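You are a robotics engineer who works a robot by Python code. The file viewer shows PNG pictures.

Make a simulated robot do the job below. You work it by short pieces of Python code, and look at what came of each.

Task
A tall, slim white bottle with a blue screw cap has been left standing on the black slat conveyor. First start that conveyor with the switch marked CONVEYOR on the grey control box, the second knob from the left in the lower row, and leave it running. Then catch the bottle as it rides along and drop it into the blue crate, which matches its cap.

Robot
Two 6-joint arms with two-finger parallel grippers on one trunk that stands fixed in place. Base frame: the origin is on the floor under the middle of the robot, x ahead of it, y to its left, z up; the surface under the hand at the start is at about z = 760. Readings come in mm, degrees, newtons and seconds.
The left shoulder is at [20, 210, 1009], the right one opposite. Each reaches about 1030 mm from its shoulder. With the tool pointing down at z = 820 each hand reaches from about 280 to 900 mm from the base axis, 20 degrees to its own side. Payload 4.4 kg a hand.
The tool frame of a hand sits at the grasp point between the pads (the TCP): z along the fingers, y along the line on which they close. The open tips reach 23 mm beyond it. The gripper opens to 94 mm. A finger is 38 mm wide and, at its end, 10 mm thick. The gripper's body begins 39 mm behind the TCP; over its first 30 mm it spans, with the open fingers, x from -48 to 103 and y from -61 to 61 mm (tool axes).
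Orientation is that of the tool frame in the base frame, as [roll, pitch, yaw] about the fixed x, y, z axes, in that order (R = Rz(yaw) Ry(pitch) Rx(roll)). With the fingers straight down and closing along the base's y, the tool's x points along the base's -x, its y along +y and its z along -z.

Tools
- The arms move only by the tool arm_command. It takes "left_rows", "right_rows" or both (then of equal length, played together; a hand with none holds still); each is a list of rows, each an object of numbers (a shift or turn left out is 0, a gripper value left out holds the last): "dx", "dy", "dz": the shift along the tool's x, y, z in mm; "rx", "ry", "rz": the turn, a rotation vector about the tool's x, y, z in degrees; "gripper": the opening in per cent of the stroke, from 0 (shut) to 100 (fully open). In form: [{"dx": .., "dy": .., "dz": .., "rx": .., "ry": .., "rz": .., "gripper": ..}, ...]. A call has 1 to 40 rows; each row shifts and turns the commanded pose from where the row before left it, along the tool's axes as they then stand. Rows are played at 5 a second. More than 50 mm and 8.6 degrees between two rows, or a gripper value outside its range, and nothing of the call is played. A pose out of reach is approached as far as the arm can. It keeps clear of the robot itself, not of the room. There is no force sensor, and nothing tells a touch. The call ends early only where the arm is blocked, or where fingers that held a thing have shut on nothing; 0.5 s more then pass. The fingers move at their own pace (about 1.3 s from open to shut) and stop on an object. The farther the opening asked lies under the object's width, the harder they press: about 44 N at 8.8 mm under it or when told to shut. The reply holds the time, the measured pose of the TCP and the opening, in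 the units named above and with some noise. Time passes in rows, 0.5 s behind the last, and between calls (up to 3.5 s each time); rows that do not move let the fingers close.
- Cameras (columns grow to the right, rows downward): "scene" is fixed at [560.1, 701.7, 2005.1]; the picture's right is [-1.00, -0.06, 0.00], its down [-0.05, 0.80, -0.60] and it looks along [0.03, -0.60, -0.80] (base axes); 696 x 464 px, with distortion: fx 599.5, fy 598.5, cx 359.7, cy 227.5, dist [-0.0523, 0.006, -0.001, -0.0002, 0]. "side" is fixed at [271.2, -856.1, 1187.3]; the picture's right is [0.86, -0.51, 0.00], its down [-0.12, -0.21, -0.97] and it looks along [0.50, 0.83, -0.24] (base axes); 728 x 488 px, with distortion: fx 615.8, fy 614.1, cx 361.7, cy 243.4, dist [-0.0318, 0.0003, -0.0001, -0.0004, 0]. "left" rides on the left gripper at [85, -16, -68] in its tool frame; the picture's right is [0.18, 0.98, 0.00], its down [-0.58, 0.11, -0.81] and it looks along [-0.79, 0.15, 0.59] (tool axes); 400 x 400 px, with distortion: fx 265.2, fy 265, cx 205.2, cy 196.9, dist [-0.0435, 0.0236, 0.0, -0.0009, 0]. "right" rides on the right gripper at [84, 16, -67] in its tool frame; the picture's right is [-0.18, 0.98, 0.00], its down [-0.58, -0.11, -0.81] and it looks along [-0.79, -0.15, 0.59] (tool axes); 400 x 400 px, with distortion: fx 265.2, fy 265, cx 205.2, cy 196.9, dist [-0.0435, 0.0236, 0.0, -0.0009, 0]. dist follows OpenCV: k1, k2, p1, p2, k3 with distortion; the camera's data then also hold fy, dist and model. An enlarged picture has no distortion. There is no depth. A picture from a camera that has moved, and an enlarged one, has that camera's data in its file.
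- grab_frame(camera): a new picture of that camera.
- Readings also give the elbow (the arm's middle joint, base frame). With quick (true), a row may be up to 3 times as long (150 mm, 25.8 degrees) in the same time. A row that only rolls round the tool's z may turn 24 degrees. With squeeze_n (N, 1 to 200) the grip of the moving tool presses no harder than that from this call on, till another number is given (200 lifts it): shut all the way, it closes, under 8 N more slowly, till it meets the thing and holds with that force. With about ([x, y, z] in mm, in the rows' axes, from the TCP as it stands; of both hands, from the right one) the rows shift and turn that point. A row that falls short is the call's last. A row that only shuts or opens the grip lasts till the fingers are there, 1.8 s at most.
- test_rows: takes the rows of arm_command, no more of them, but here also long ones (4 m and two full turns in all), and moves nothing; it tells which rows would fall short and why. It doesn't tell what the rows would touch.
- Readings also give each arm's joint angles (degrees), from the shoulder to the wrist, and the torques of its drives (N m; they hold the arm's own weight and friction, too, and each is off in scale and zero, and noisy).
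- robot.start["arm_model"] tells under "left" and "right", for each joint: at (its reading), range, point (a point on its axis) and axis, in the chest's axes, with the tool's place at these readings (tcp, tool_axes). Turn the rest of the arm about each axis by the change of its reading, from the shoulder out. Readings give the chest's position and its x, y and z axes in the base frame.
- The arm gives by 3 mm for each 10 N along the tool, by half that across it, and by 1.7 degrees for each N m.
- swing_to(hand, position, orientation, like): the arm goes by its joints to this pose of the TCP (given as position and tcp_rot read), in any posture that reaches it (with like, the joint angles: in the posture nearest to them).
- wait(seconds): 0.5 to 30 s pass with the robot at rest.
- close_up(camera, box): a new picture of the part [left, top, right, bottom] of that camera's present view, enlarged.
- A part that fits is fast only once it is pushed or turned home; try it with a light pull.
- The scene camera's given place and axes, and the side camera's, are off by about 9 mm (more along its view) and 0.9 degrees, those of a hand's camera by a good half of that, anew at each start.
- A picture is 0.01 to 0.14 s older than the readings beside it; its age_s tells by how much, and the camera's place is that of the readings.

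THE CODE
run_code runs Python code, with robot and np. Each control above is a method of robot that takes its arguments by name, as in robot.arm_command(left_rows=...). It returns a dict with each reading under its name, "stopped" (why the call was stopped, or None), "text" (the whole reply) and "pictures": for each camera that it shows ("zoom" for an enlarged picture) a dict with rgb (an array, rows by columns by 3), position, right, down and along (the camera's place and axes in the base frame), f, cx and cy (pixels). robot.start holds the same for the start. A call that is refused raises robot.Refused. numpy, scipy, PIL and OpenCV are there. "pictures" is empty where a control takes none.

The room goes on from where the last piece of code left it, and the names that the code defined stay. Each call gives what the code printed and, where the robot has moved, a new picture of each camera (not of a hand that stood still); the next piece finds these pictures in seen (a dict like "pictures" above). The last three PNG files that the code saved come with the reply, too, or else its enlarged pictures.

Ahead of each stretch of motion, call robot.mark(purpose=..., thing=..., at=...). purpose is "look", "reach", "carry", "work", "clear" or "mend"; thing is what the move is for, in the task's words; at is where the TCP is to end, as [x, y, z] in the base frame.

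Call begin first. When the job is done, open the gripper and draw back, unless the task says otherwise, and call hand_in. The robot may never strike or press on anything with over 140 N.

Request:
begin()

```text
The code runs in /workdir/runs/start0.
t: 0.0
left_position: [595.4, 318.4, 1081.0]
left_tcp_rot: [-179.9, -0.1, 180.0]
left_gripper_width: 94.1
left_joint angles: [-4.9, 23.2, 0.0, 99.3, -22.9, 61.3, 16.6]
left_joint torques: [-6.96, -24.74, -3.6, -10.13, -0.63, 0.33, -0.39]
left_elbow: [241.4, 334.6, 1407.3]
right_position: [622.6, -274.1, 1175.2]
right_tcp_rot: [180.0, 0.2, -180.0]
right_gripper_width: 94.2
right_joint angles: [-11.7, 24.4, 0.0, 85.4, -20.3, 75.3, 17.9]
right_joint torques: [-10.35, -26.05, 0.13, -9.16, -0.87, 0.0, -0.06]
right_elbow: [244.9, -305.0, 1410.4]
chest position: [-0.3, 0.5, 1008.5]
chest axes: [[1.0, 0.0, 0.0], [0.0, 1.0, 0.0], [0.0, 0.0, 1.0]]
at 0 s; pictures: scene, right, left, side
```

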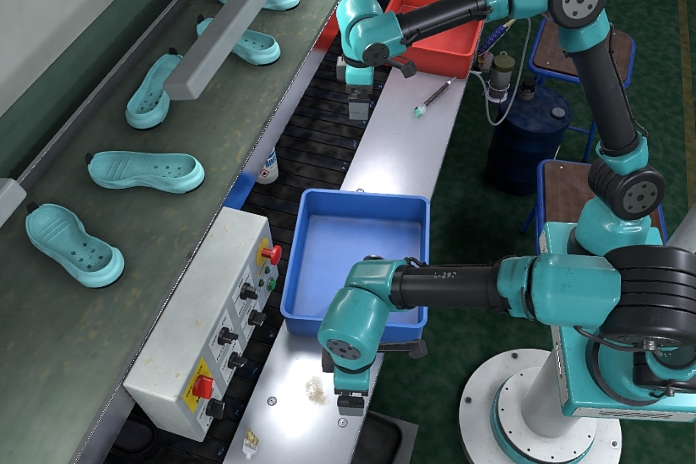

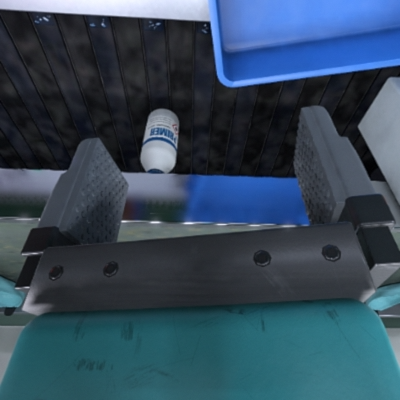

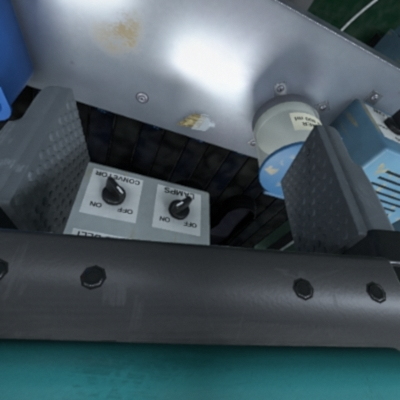

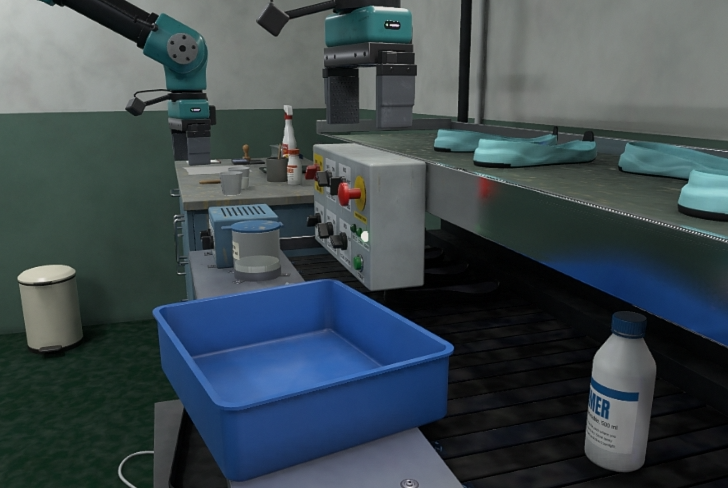

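```python
import json, cv2
from PIL import Image
print(robot.start.keys())
print(robot.start['arm_model'])
for k,v in robot.start['pictures'].items():
    print(k,{a:(b if a!='rgb' else b.shape) for a,b in v.items()})
def save(p,name): Image.fromarray(p['rgb'].astype(np.uint8)).save(name)
Z={}
r=robot.close_up(camera='scene',box=[150,220,310,450]); Z['sc_box']=r['pictures']['zoom']; save(Z['sc_box'],'a.png'); print(r['text'])
r=robot.close_up(camera='side',box=[290,135,440,295]); Z['sd_box']=r['pictures']['zoom']; save(Z['sd_box'],'b.png'); print(r['text'])
r=robot.close_up(camera='left',box=[60,140,220,260]); Z['l_box']=r['pictures']['zoom']; save(Z['l_box'],'c.png'); print(r['text'])
print({a:(b if a!='rgb' else b.shape) for a,b in Z['l_box'].items()})
```

```text
dict_keys(['stopped', 'text', 't', 'left_position', 'left_tcp_rot', 'left_gripper_width', 'left_joint angles', 'left_joint torques', 'left_elbow', 'right_position', 'right_tcp_rot', 'right_gripper_width', 'right_joint angles', 'right_joint torques', 'right_elbow', 'chest position', 'chest axes', 'pictures', 'arm_model'])
{'left': {'at': [-4.88, 23.2, 0.0, 99.3, -22.87, 61.26, 16.63], 'range': [[-129.0, 129.0], [-84.0, 118.0], [0.0, 0.0], [2.0, 147.0], [-164.0, 164.0], [-115.0, 115.0], [-172.0, 172.0]], 'point': [[20.0, 148.4, -167.7], [20.0, 209.6, 0.0], [75.1, 249.4, 122.7], [241.1, 333.7, 395.0], [362.7, 314.0, 371.2], [594.5, 318.3, 250.2], [594.6, 318.2, 180.2]], 'axis': [[0.0, 0.3429, 0.9394], [0.0851, 0.936, -0.3417], [0.0, 0.0, 0.0], [0.0851, 0.936, -0.3417], [-0.8403, 0.2516, 0.4802], [0.2865, 0.9581, -0.0008], [-0.0005, 0.001, 1.0]], 'slides': [False, False, False, False, False, False, False], 'tcp': [594.6, 318.1, 73.2], 'tool_axes': [[-1.0, 0.0003, -0.0005], [0.0003, 1.0, -0.001], [0.0005, -0.001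, -1.0]]}, 'right': {'at': [-11.73, 24.39, 0.0, 85.43, -20.3, 75.26, 17.85], 'range': [[-129.0, 129.0], [-84.0, 118.0], [0.0, 0.0], [2.0, 147.0], [-164.0, 164.0], [-115.0, 115.0], [-172.0, 172.0]], 'point': [[20.0, -148.4, -167.7], [20.0, -209.6, 0.0], [76.7, -242.4, 124.1], [245.6, -305.8, 400.2], [368.4, -281.3, 407.4], [622.0, -274.0, 343.7], [622.1, -274.0, 273.7]], 'axis': [[0.0, 0.3429, -0.9394], [-0.2033, 0.9198, 0.3357], [0.0, 0.0, 0.0], [-0.2033, 0.9198, 0.3357], [0.9211, 0.296, -0.253], [-0.3059, 0.9521, 0.0001], [0.0014, 0.0005, -1.0]], 'slides': [False, False, False, False, False, False, False], 'tcp': [622.3, -273.9, 166.7], 'tool_axes': [[-1.0, 0.0007, -0.0014], [0.0007, 1.0, 0.0005], [0.0014, 0.0005, -1.0]]}}
scene {'position': array([ 560.1,  701.7, 2005.1]), 'right': array([-0.9984, -0.0571,  0.    ]), 'down': array([-0.0457,  0.7997, -0.5986]), 'along': array([ 0.0342, -0.5977, -0.801 ]), 'f': 599.5, 'cx': 359.7, 'cy': 227.5, 'fy': 598.5, 'dist': array([-0.0523,  0.006 , -0.001 , -0.0002,  0.    ]), 'model': 'radial', 'age_s': 0.072, 'rgb': (464, 696, 3)}
right {'position': array([ 538.4, -258. , 1242.7]), 'right': array([0.1848, 0.9828, 0.001 ]), 'down': array([ 0.5805, -0.1099,  0.8068]), 'along': array([ 0.793 , -0.1485, -0.5909]), 'f': 265.2, 'cx': 205.2, 'cy': 196.9, 'fy': 265.0, 'dist': array([-0.0435,  0.0236,  0.    , -0.0009,  0.    ]), 'model': 'radial', 'age_s': 0.088, 'rgb': (400, 400, 3)}
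left {'position': array([ 510.5,  301.7, 1151.1]), 'right': array([-0.1835,  0.983 , -0.001 ]), 'down': array([0.5811, 0.1094, 0.8064]), 'along': array([ 0.7929,  0.1474, -0.5914]), 'f': 265.2, 'cx': 205.2, 'cy': 196.9, 'fy': 265.0, 'dist': array([-0.0435,  0.0236,  0.    , -0.0009,  0.    ]), 'model': 'radial', 'age_s': 0.084, 'rgb': (400, 400, 3)}
side {'position': array([ 271.2, -856.1, 1187.3]), 'right': array([ 0.86  , -0.5103,  0.    ]), 'down': array([-0.1232, -0.2075, -0.9704]), 'along': array([ 0.4953,  0.8346, -0.2413]), 'f': 615.8, 'cx': 361.7, 'cy': 243.4, 'fy': 614.1, 'dist': array([-0.0318,  0.0003, -0.0001, -0.0004,  0.    ]), 'model': 'radial', 'age_s': 0.098, 'rgb': (488, 728, 3)}
1.97 times; it has an f, cx and cy of its own
3.02 times; it has an f, cx and cy of its own
2.47 times; it has an f, cx and cy of its own
{'position': array([ 510.5,  301.7, 1151.1]), 'right': array([-0.1835,  0.983 , -0.001 ]), 'down': array([0.5811, 0.1094, 0.8064]), 'along': array([ 0.7929,  0.1474, -0.5914]), 'f': 656.0, 'cx': 363.1, 'cy': 192.2, 'age_s': 0.084, 'rgb': (400, 400, 3)}
at 0 s; pictures: a.png, b.png, c.png
```

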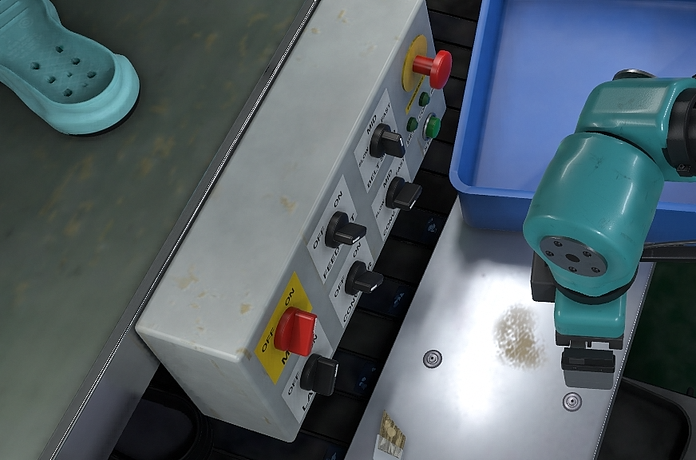

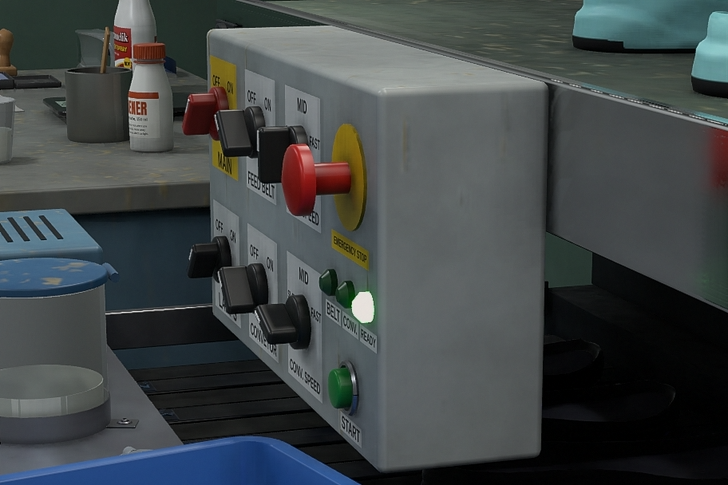

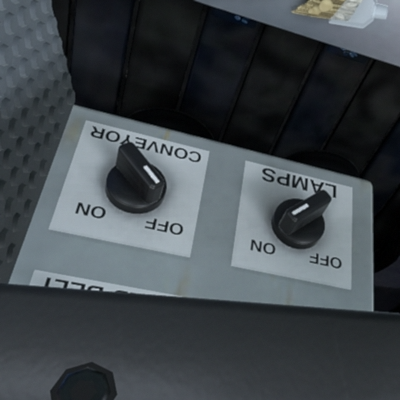

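```python
def cu(cam,box,key,fn=None,scale=1):
    r=robot.close_up(camera=cam,box=box); Z[key]=r['pictures']['zoom']
    if fn:
        im=Image.fromarray(Z[key]['rgb'].astype(np.uint8))
        if scale!=1: im=im.resize((im.width*scale,im.height*scale),Image.BICUBIC)
        im.save(fn)
    print(key,r['text'],Z[key]['rgb'].shape,Z[key]['f'],Z[key]['cx'],Z[key]['cy'])
cu('scene',[185,325,301,402],'sc_k','a.png')
cu('side',[270,190,391,271],'sd_k','b.png')
cu('left',[78,160,145,227],'l_k','c.png',2)
```

```text
sc_k 5.84 times; it has an f, cx and cy of its own (460, 696, 3) 3503.9 1035.0 -572.4
sd_k 5.97 times; it has an f, cx and cy of its own (485, 728, 3) 3676.3 550.3 320.0
l_k 5.88 times; it has an f, cx and cy of its own (400, 400, 3) 1560.2 754.5 220.1
at 0 s; pictures: a.png, b.png, c.png
```

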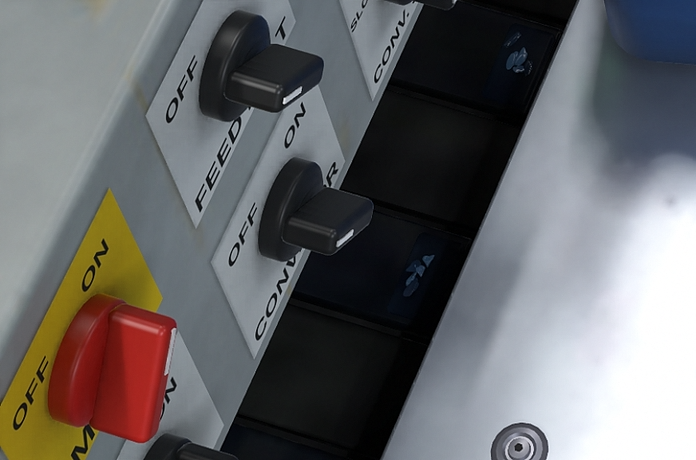

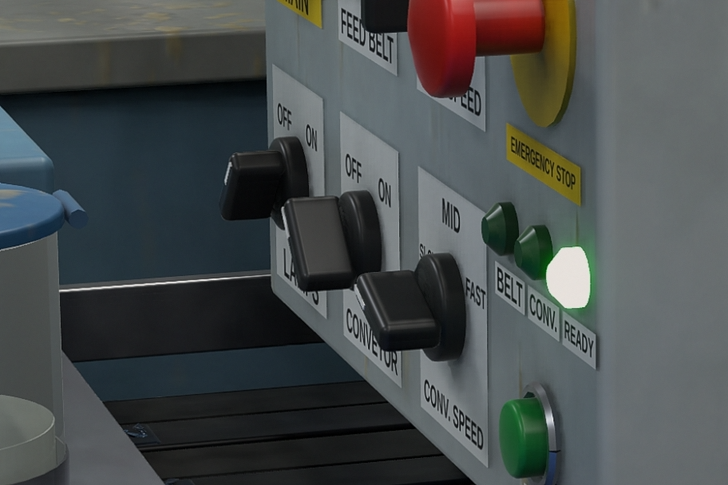

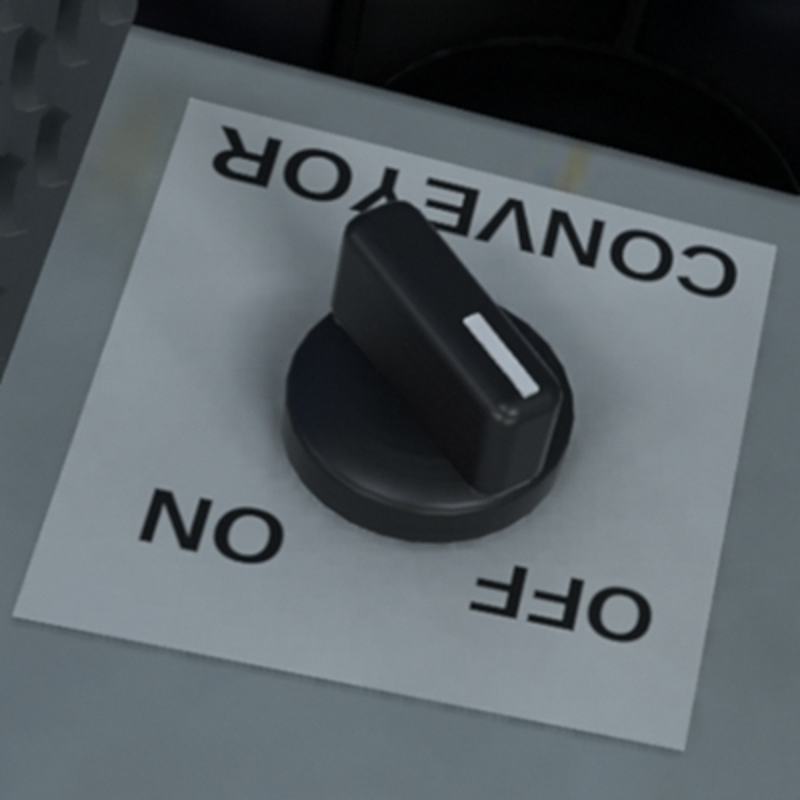

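```python
from scipy.spatial.transform import Rotation as Rot
def ray(p,uv):
    fy=p.get('fy',p['f'])
    if 'dist' in p:
        K=np.array([[p['f'],0,p['cx']],[0,fy,p['cy']],[0,0,1.]])
        xy=cv2.undistortPoints(np.array([[uv]],float),K,np.array(p['dist'],float))[0,0]
    else: xy=[(uv[0]-p['cx'])/p['f'],(uv[1]-p['cy'])/fy]
    d=p['along']+xy[0]*p['right']+xy[1]*p['down']
    return np.array(p['position'],float),d/np.linalg.norm(d)
def proj(p,X):
    X=np.atleast_2d(np.array(X,float))-p['position']
    x=X@p['right']/(X@p['along']); y=X@p['down']/(X@p['along'])
    if 'dist' in p:
        k1,k2,p1,p2,k3=p['dist']; r2=x*x+y*y; s=1+k1*r2+k2*r2**2+k3*r2**3
        x,y=x*s+2*p1*x*y+p2*(r2+2*x*x),y*s+p1*(r2+2*y*y)+2*p2*x*y
    return np.stack([p['f']*x+p['cx'],p.get('fy',p['f'])*y+p['cy']],1).squeeze()
def tri(obs):
    A=np.zeros((3,3));b=np.zeros(3);rs=[]
    for p,uv in obs:
        o,d=ray(p,uv);M=np.eye(3)-np.outer(d,d);A+=M;b+=M@o;rs.append((o,M))
    X=np.linalg.solve(A,b)
    return X,[round(float(np.linalg.norm(M@(X-o))),1) for o,M in rs]
def onz(p,uv,z):
    o,d=ray(p,uv);return o+d*(z-o[2])/d[2]
np.set_printoptions(precision=2,suppress=True,linewidth=160)
h=lambda u,v:((u+.5)/2-.5,(v+.5)/2-.5)
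print('TL',tri([(Z['l_k'],h(685,750)),(Z['sc_k'],(211,262)),(Z['sd_k'],(340,112))]))
print('BL',tri([(Z['l_k'],h(776,246)),(Z['sc_k'],(253,358)),(Z['sd_k'],(343,335))]))
print('BR',tri([(Z['l_k'],h(190,98)),(Z['sc_k'],(345,160)),(Z['sd_k'],(401,388))]))
print('TR',tri([(Z['l_k'],h(13,616)),(Z['sd_k'],(398,151))]))
cu('scene',[208,120,324,197],'sc_b','a.png')
cu('side',[480,300,728,480],'sd_b','b.png')
cu('right',[120,100,200,180],'r_b','c.png',2)
```

```text
TL (array([850.07, 262.4 , 952.75]), [4.6, 2.0, 3.5])
BL (array([850.82, 262.25, 872.48]), [4.5, 1.8, 3.3])
BR (array([833.43, 188.2 , 872.53]), [5.0, 2.7, 3.1])
TR (array([834.91, 188.43, 953.03]), [3.7, 3.7])
sc_b 5.93 times; it has an f, cx and cy of its own (460, 696, 3) 3553.7 905.5 640.7
sd_b 2.63 times; it has an f, cx and cy of its own (485, 728, 3) 1619.2 -259.7 -149.5
r_b 4.94 times; it has an f, cx and cy of its own (400, 400, 3) 1311.4 425.1 483.5
at 0 s; pictures: a.png, b.png, c.png
```

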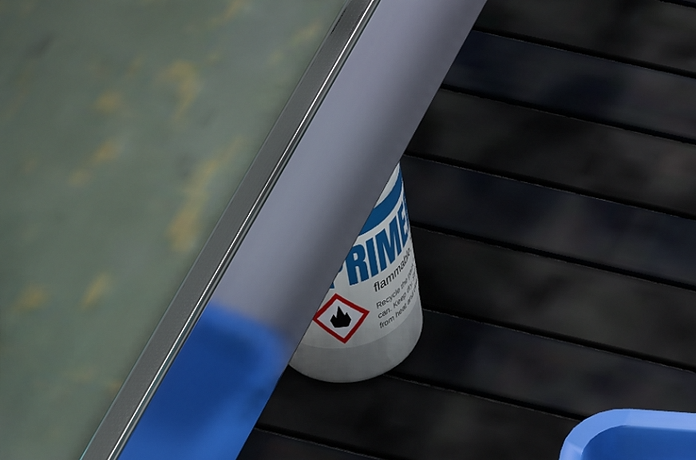

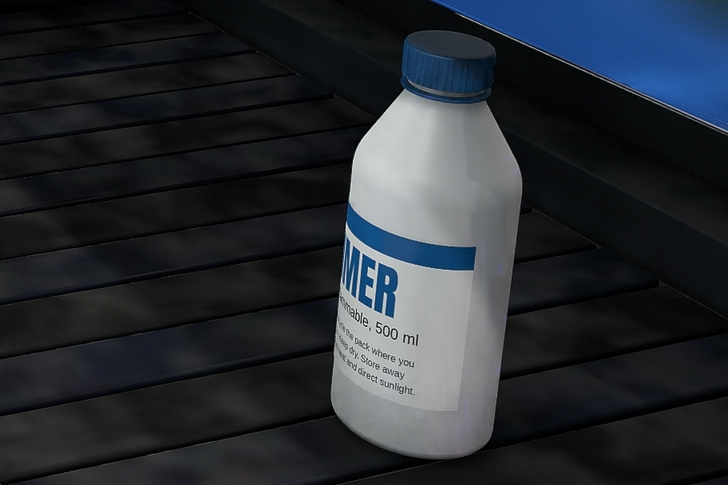

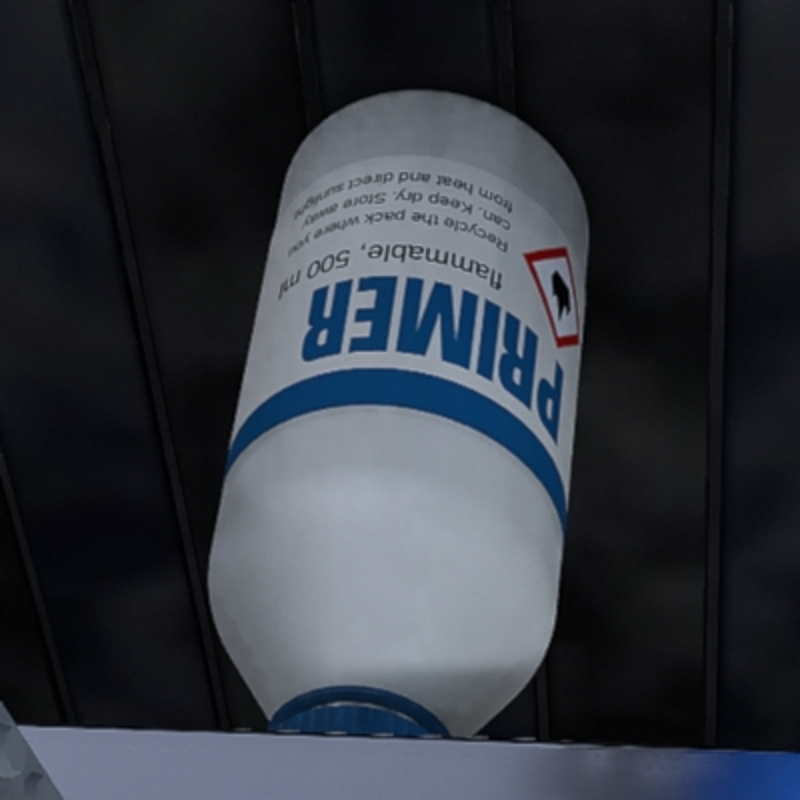

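```python
cu('scene',[230,0,530,200],'sc_top','a.png',2)
cu('scene',[230,160,500,340],'sc_crate','b.png',2)
cu('side',[130,250,487,488],'sd_crate','c.png',2)
```

```text
sc_top 2.27 times; it has an f, cx and cy of its own (460, 696, 3) 1359.6 301.0 522.2
sc_crate 2.54 times; it has an f, cx and cy of its own (460, 696, 3) 1521.3 334.3 172.0
sd_crate 2.01 times; it has an f, cx and cy of its own (485, 728, 3) 1240.1 472.3 -13.4
at 0 s; pictures: a.png, b.png, c.png
```

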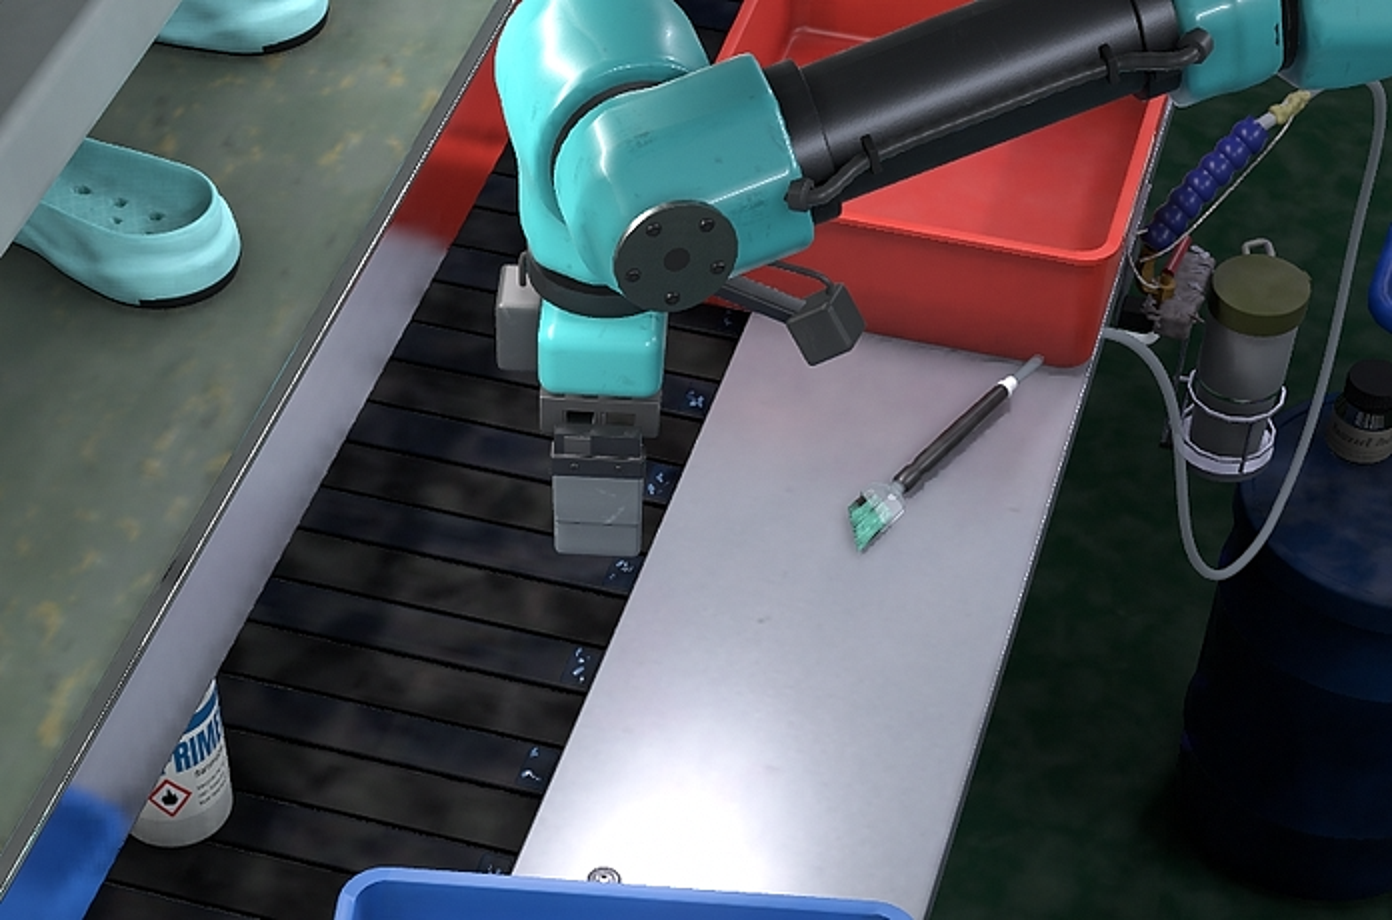

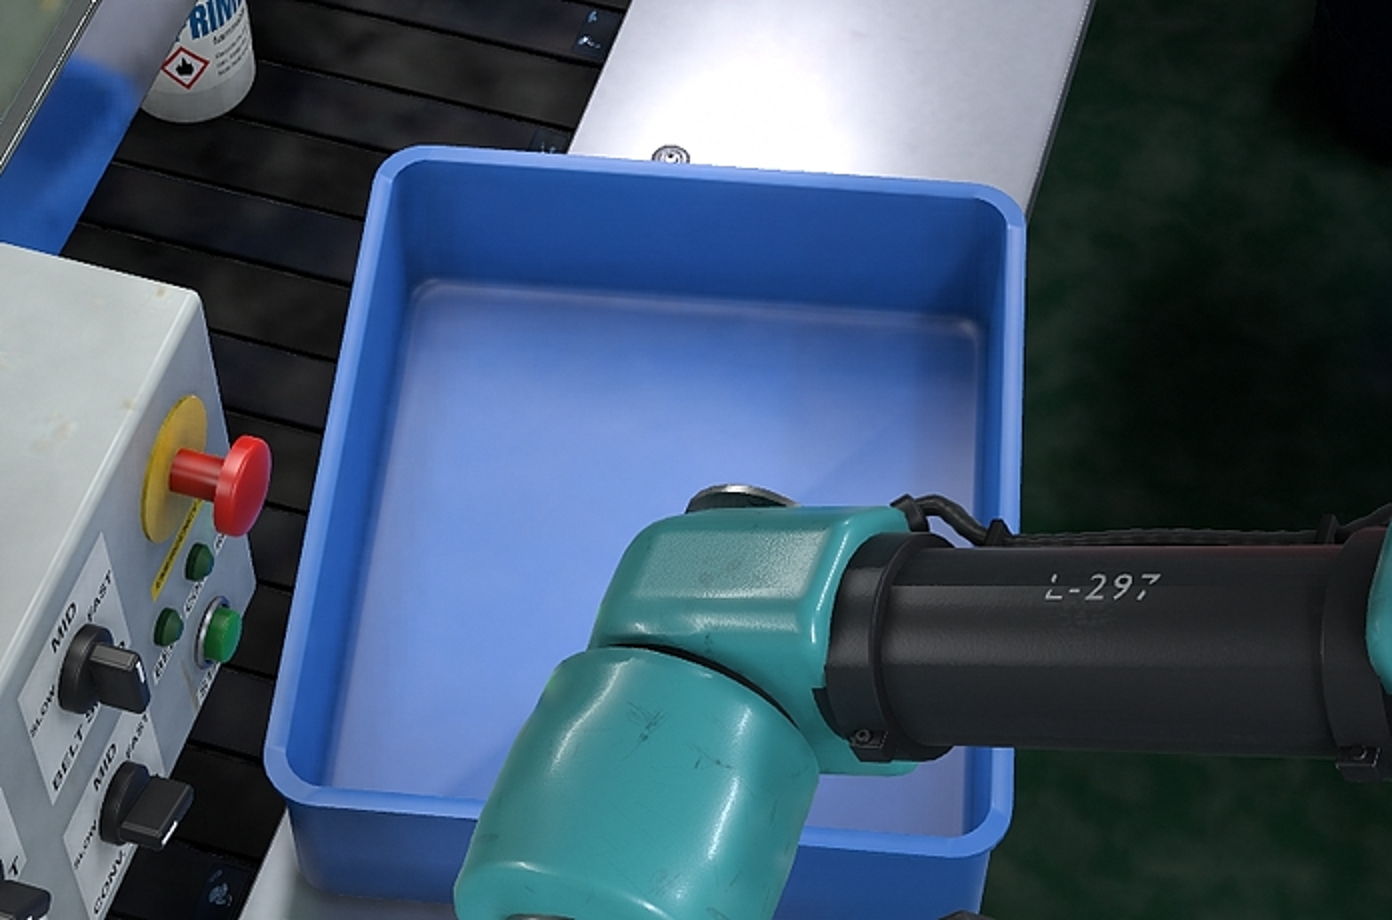

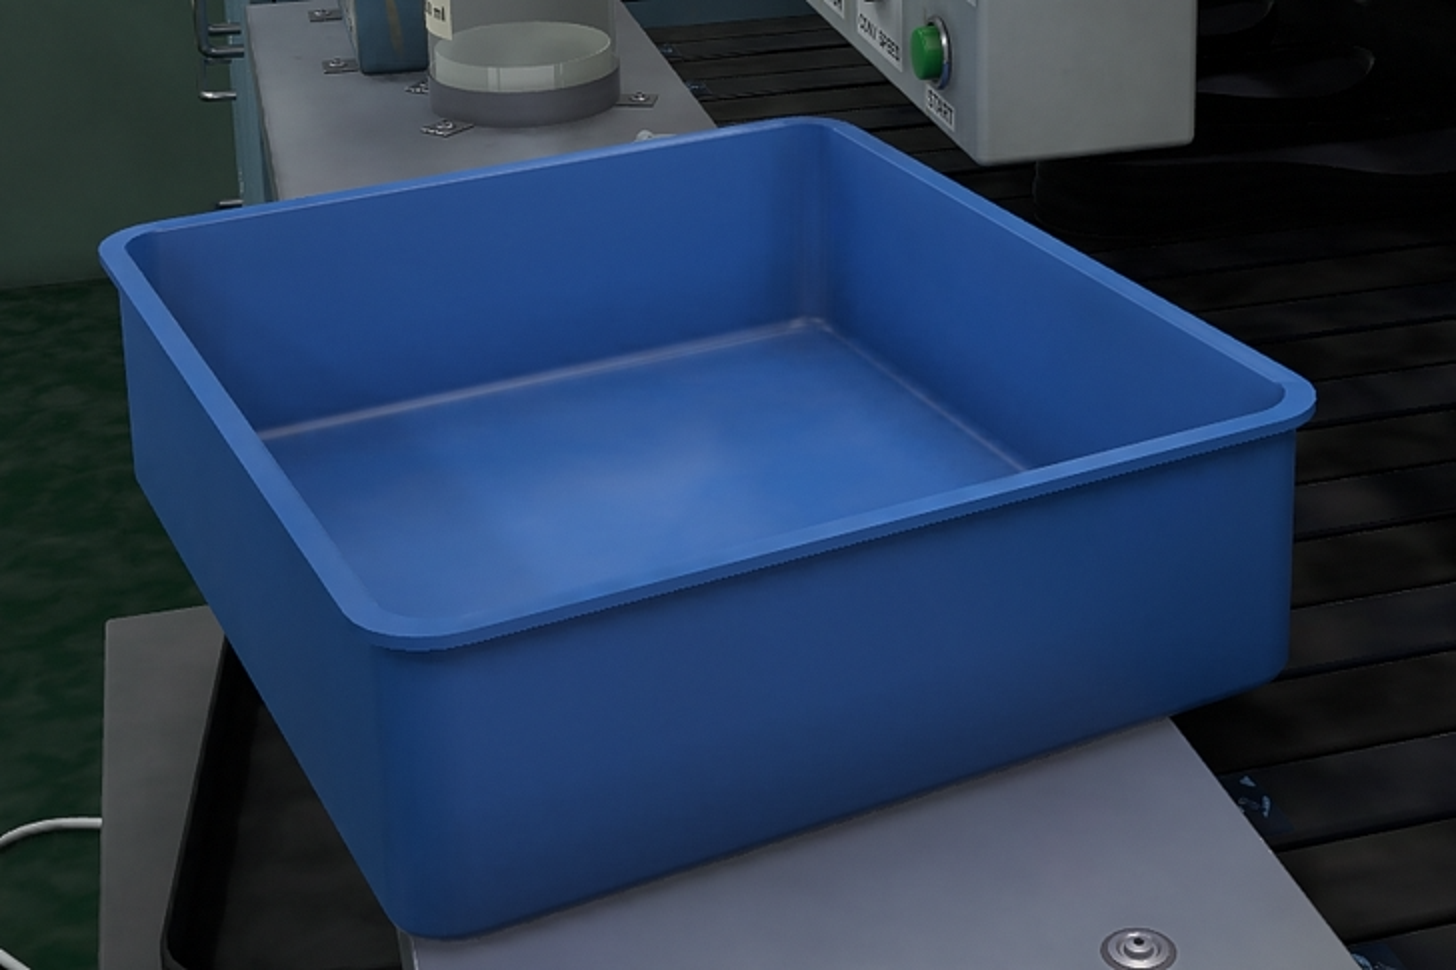

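```python
cu('side',[290,40,450,147],'sd_rf','a.png',2)
cu('side',[120,85,250,172],'sd_lf','b.png',2)
cu('scene',[260,360,380,440],'sc_lf','c.png',2)
def Rm(rpy): return Rot.from_euler('xyz',rpy,degrees=True).as_matrix()
S=robot.start
for hand,keys in (('right',['sd_rf','sc_top']),('left',['sd_lf','sc_lf'])):
    P=np.array(S[hand+'_position']);R=Rm(S[hand+'_tcp_rot'])
    for k in keys:
        for pt in [(19,47,23),(-19,47,23),(19,57,23),(-19,57,23),(19,-47,23),(-19,-47,23),(19,-57,23),(-19,-57,23)]:
            print(hand,k,pt,proj(Z[k],P+R@np.array(pt))*2+.5)
```

```text
sd_rf 4.49 times; it has an f, cx and cy of its own (485, 728, 3) 2763.6 326.2 919.2
sd_lf 5.50 times; it has an f, cx and cy of its own (485, 728, 3) 3388.0 1340.9 879.5
sc_lf 5.63 times; it has an f, cx and cy of its own (460, 696, 3) 3372.9 573.2 -749.2
right sd_rf (19, 47, 23) [375.44 751.44]
right sd_rf (-19, 47, 23) [634.66 742.86]
right sd_rf (19, 57, 23) [338.79 748.06]
right sd_rf (-19, 57, 23) [595.98 739.66]
right sd_rf (19, -47, 23) [768.16 787.74]
right sd_rf (-19, -47, 23) [1047.68  777.04]
right sd_rf (19, -57, 23) [815.88 792.15]
right sd_rf (-19, -57, 23) [1097.67  781.17]
right sc_top (19, 47, 23) [623.39 531.34]
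right sc_top (-19, 47, 23) [540.24 527.85]
right sc_top (19, 57, 23) [622.23 546.47]
right sc_top (-19, 57, 23) [538.68 542.95]
right sc_top (19, -47, 23) [633.74 395.88]
right sc_top (-19, -47, 23) [554.19 392.67]
right sc_top (19, -57, 23) [634.79 382.16]
right sc_top (-19, -57, 23) [555.6  378.98]
left sd_lf (19, 47, 23) [647.6  826.21]
left sd_lf (-19, 47, 23) [860.41 814.98]
left sd_lf (19, 57, 23) [633.06 821.12]
left sd_lf (-19, 57, 23) [844.66 810.05]
left sd_lf (19, -47, 23) [794.78 877.69]
left sd_lf (-19, -47, 23) [1019.79  864.84]
left sd_lf (19, -57, 23) [811.66 883.59]
left sd_lf (-19, -57, 23) [1038.05  870.55]
left sc_lf (19, 47, 23) [1167.77  590.28]
left sc_lf (-19, 47, 23) [901.6  575.44]
left sc_lf (19, 57, 23) [1163.87  659.93]
left sc_lf (-19, 57, 23) [896.03 644.9 ]
left sc_lf (19, -47, 23) [1202.25  -24.5 ]
left sc_lf (-19, -47, 23) [950.68 -37.7 ]
left sc_lf (19, -57, 23) [1205.69  -85.93]
left sc_lf (-19, -57, 23) [955.59 -98.98]
at 0 s; pictures: a.png, b.png, c.png
```

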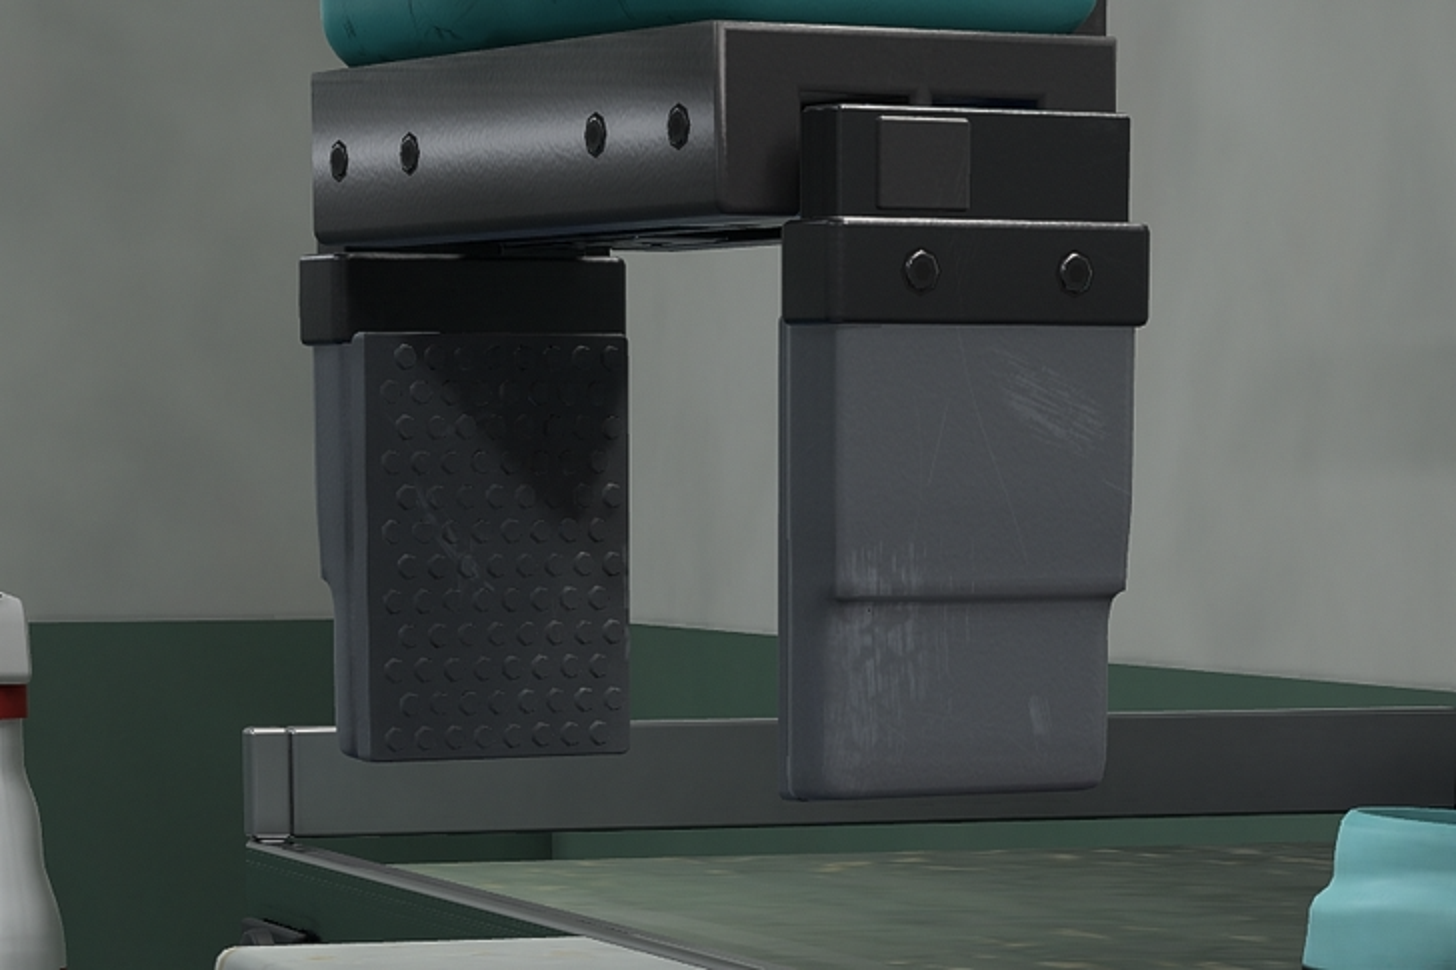

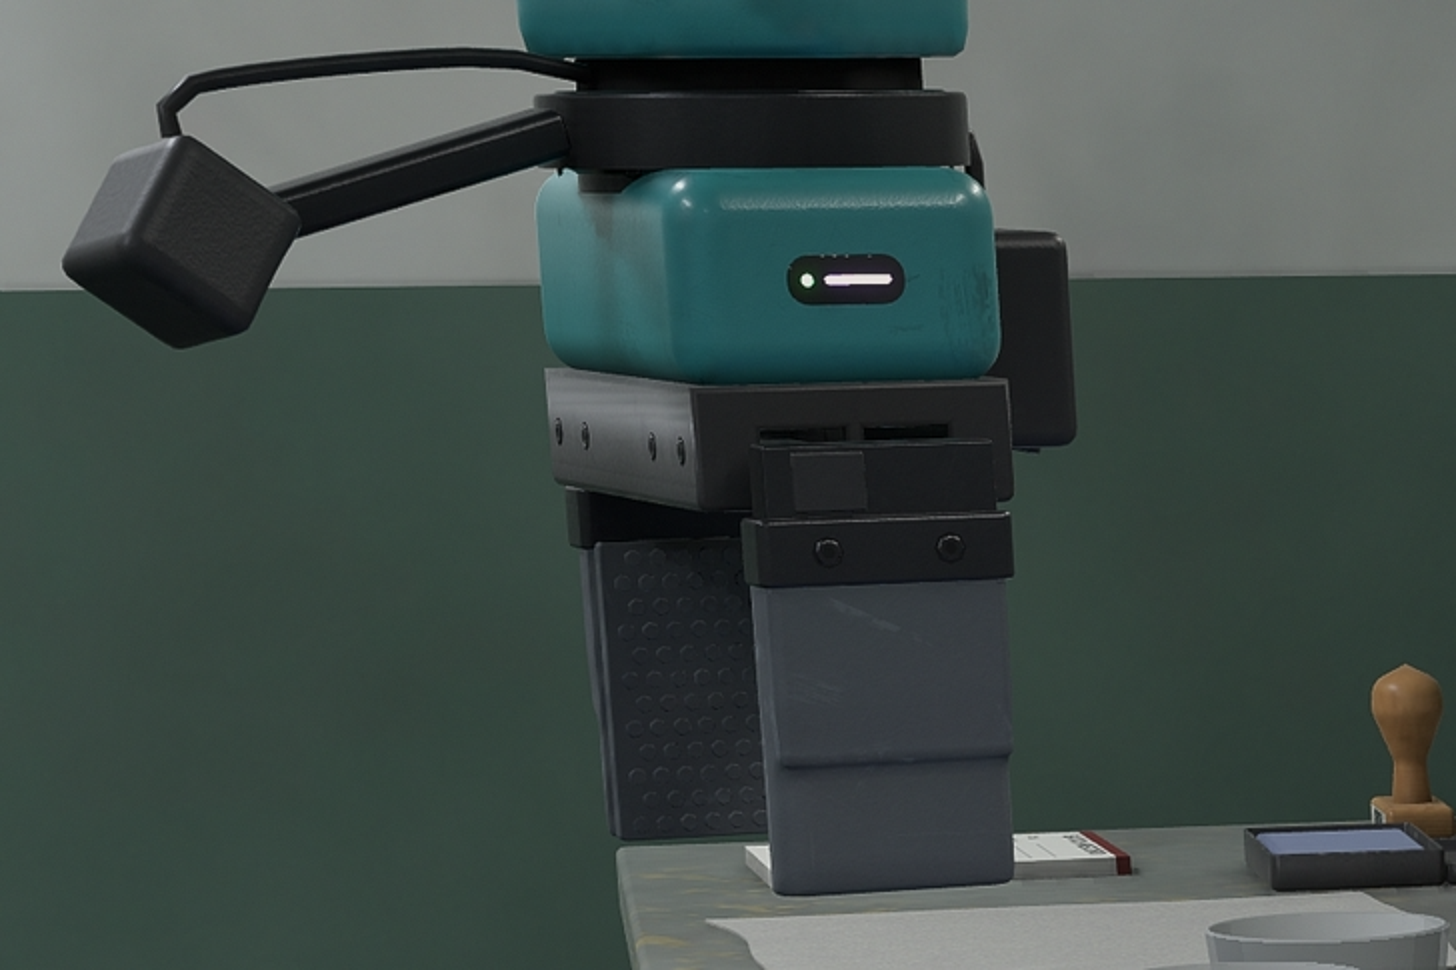

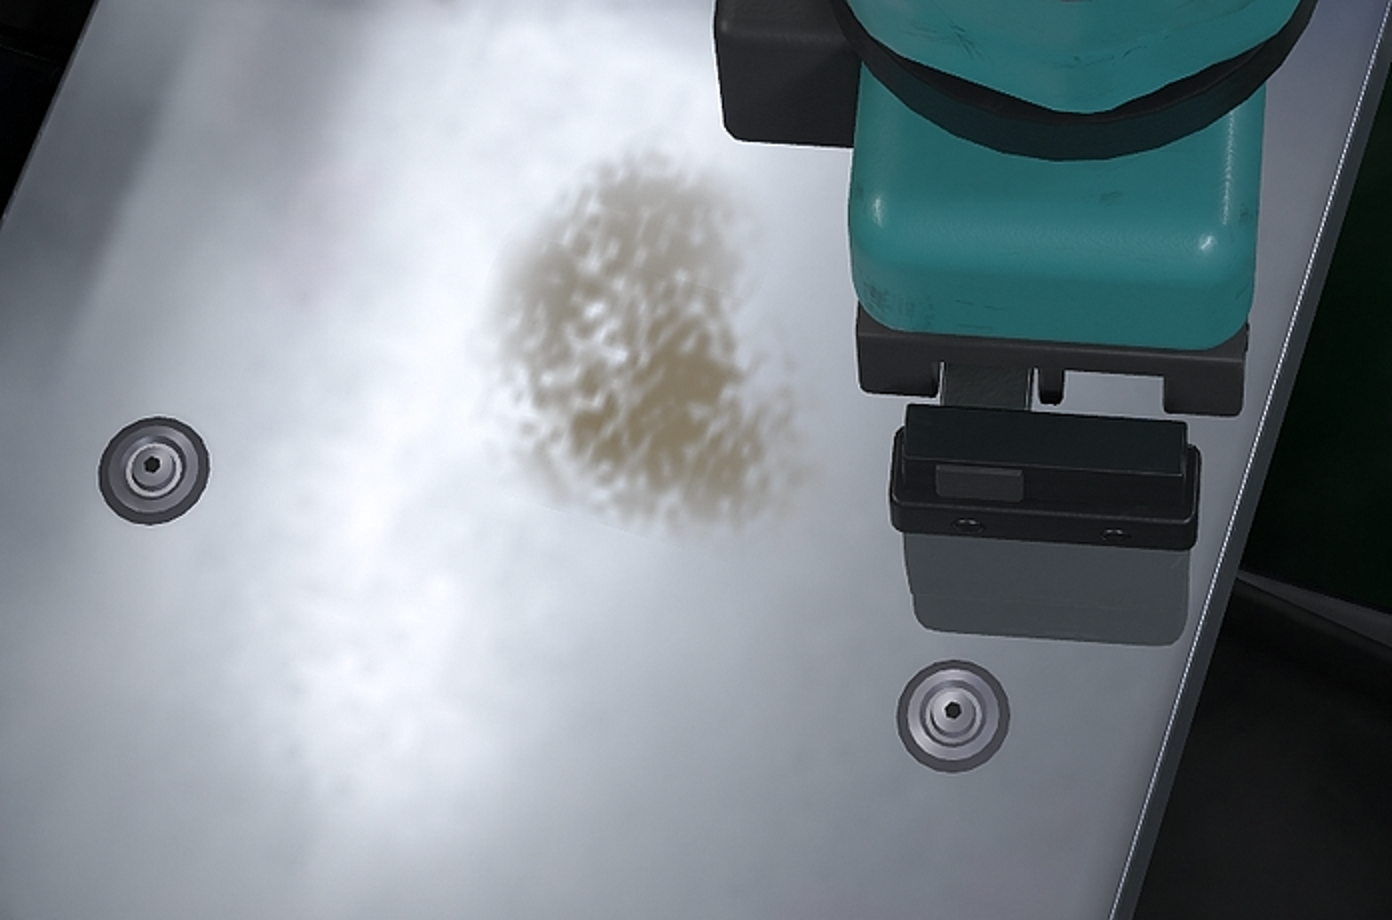

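```python
def multi(items,fn,scale=2):
    ims=[]
    for cam,box,key in items:
        cu(cam,box,key)
        im=Image.fromarray(Z[key]['rgb'].astype(np.uint8)); ims.append(im.resize((im.width*scale,im.height*scale),Image.BICUBIC))
    W=sum(i.width for i in ims);H=max(i.height for i in ims)
    o=Image.new('RGB',(W,H));x=0
    for i in ims:o.paste(i,(x,0));x+=i.width
    o.save(fn)
multi([('left',[20,60,160,200],'l_f1'),('left',[240,80,380,220],'l_f2')],'a.png')
multi([('right',[40,110,180,250],'r_f1'),('right',[260,60,400,200],'r_f2')],'b.png')
multi([('right',[0,0,200,200],'r_t1'),('right',[190,0,390,200],'r_t2')],'c.png')
```

```text
l_f1 2.79 times; it has an f, cx and cy of its own (400, 400, 3) 740.8 526.3 390.4
l_f2 2.79 times; it has an f, cx and cy of its own (400, 400, 3) 739.0 -97.4 333.5
r_f1 2.81 times; it has an f, cx and cy of its own (400, 400, 3) 745.2 470.7 248.3
r_f2 2.77 times; it has an f, cx and cy of its own (400, 400, 3) 735.1 -152.4 389.6
r_t1 1.96 times; it has an f, cx and cy of its own (400, 400, 3) 520.2 409.7 393.8
r_t2 1.96 times; it has an f, cx and cy of its own (400, 400, 3) 519.2 30.0 393.8
at 0 s; pictures: a.png, b.png, c.png
```

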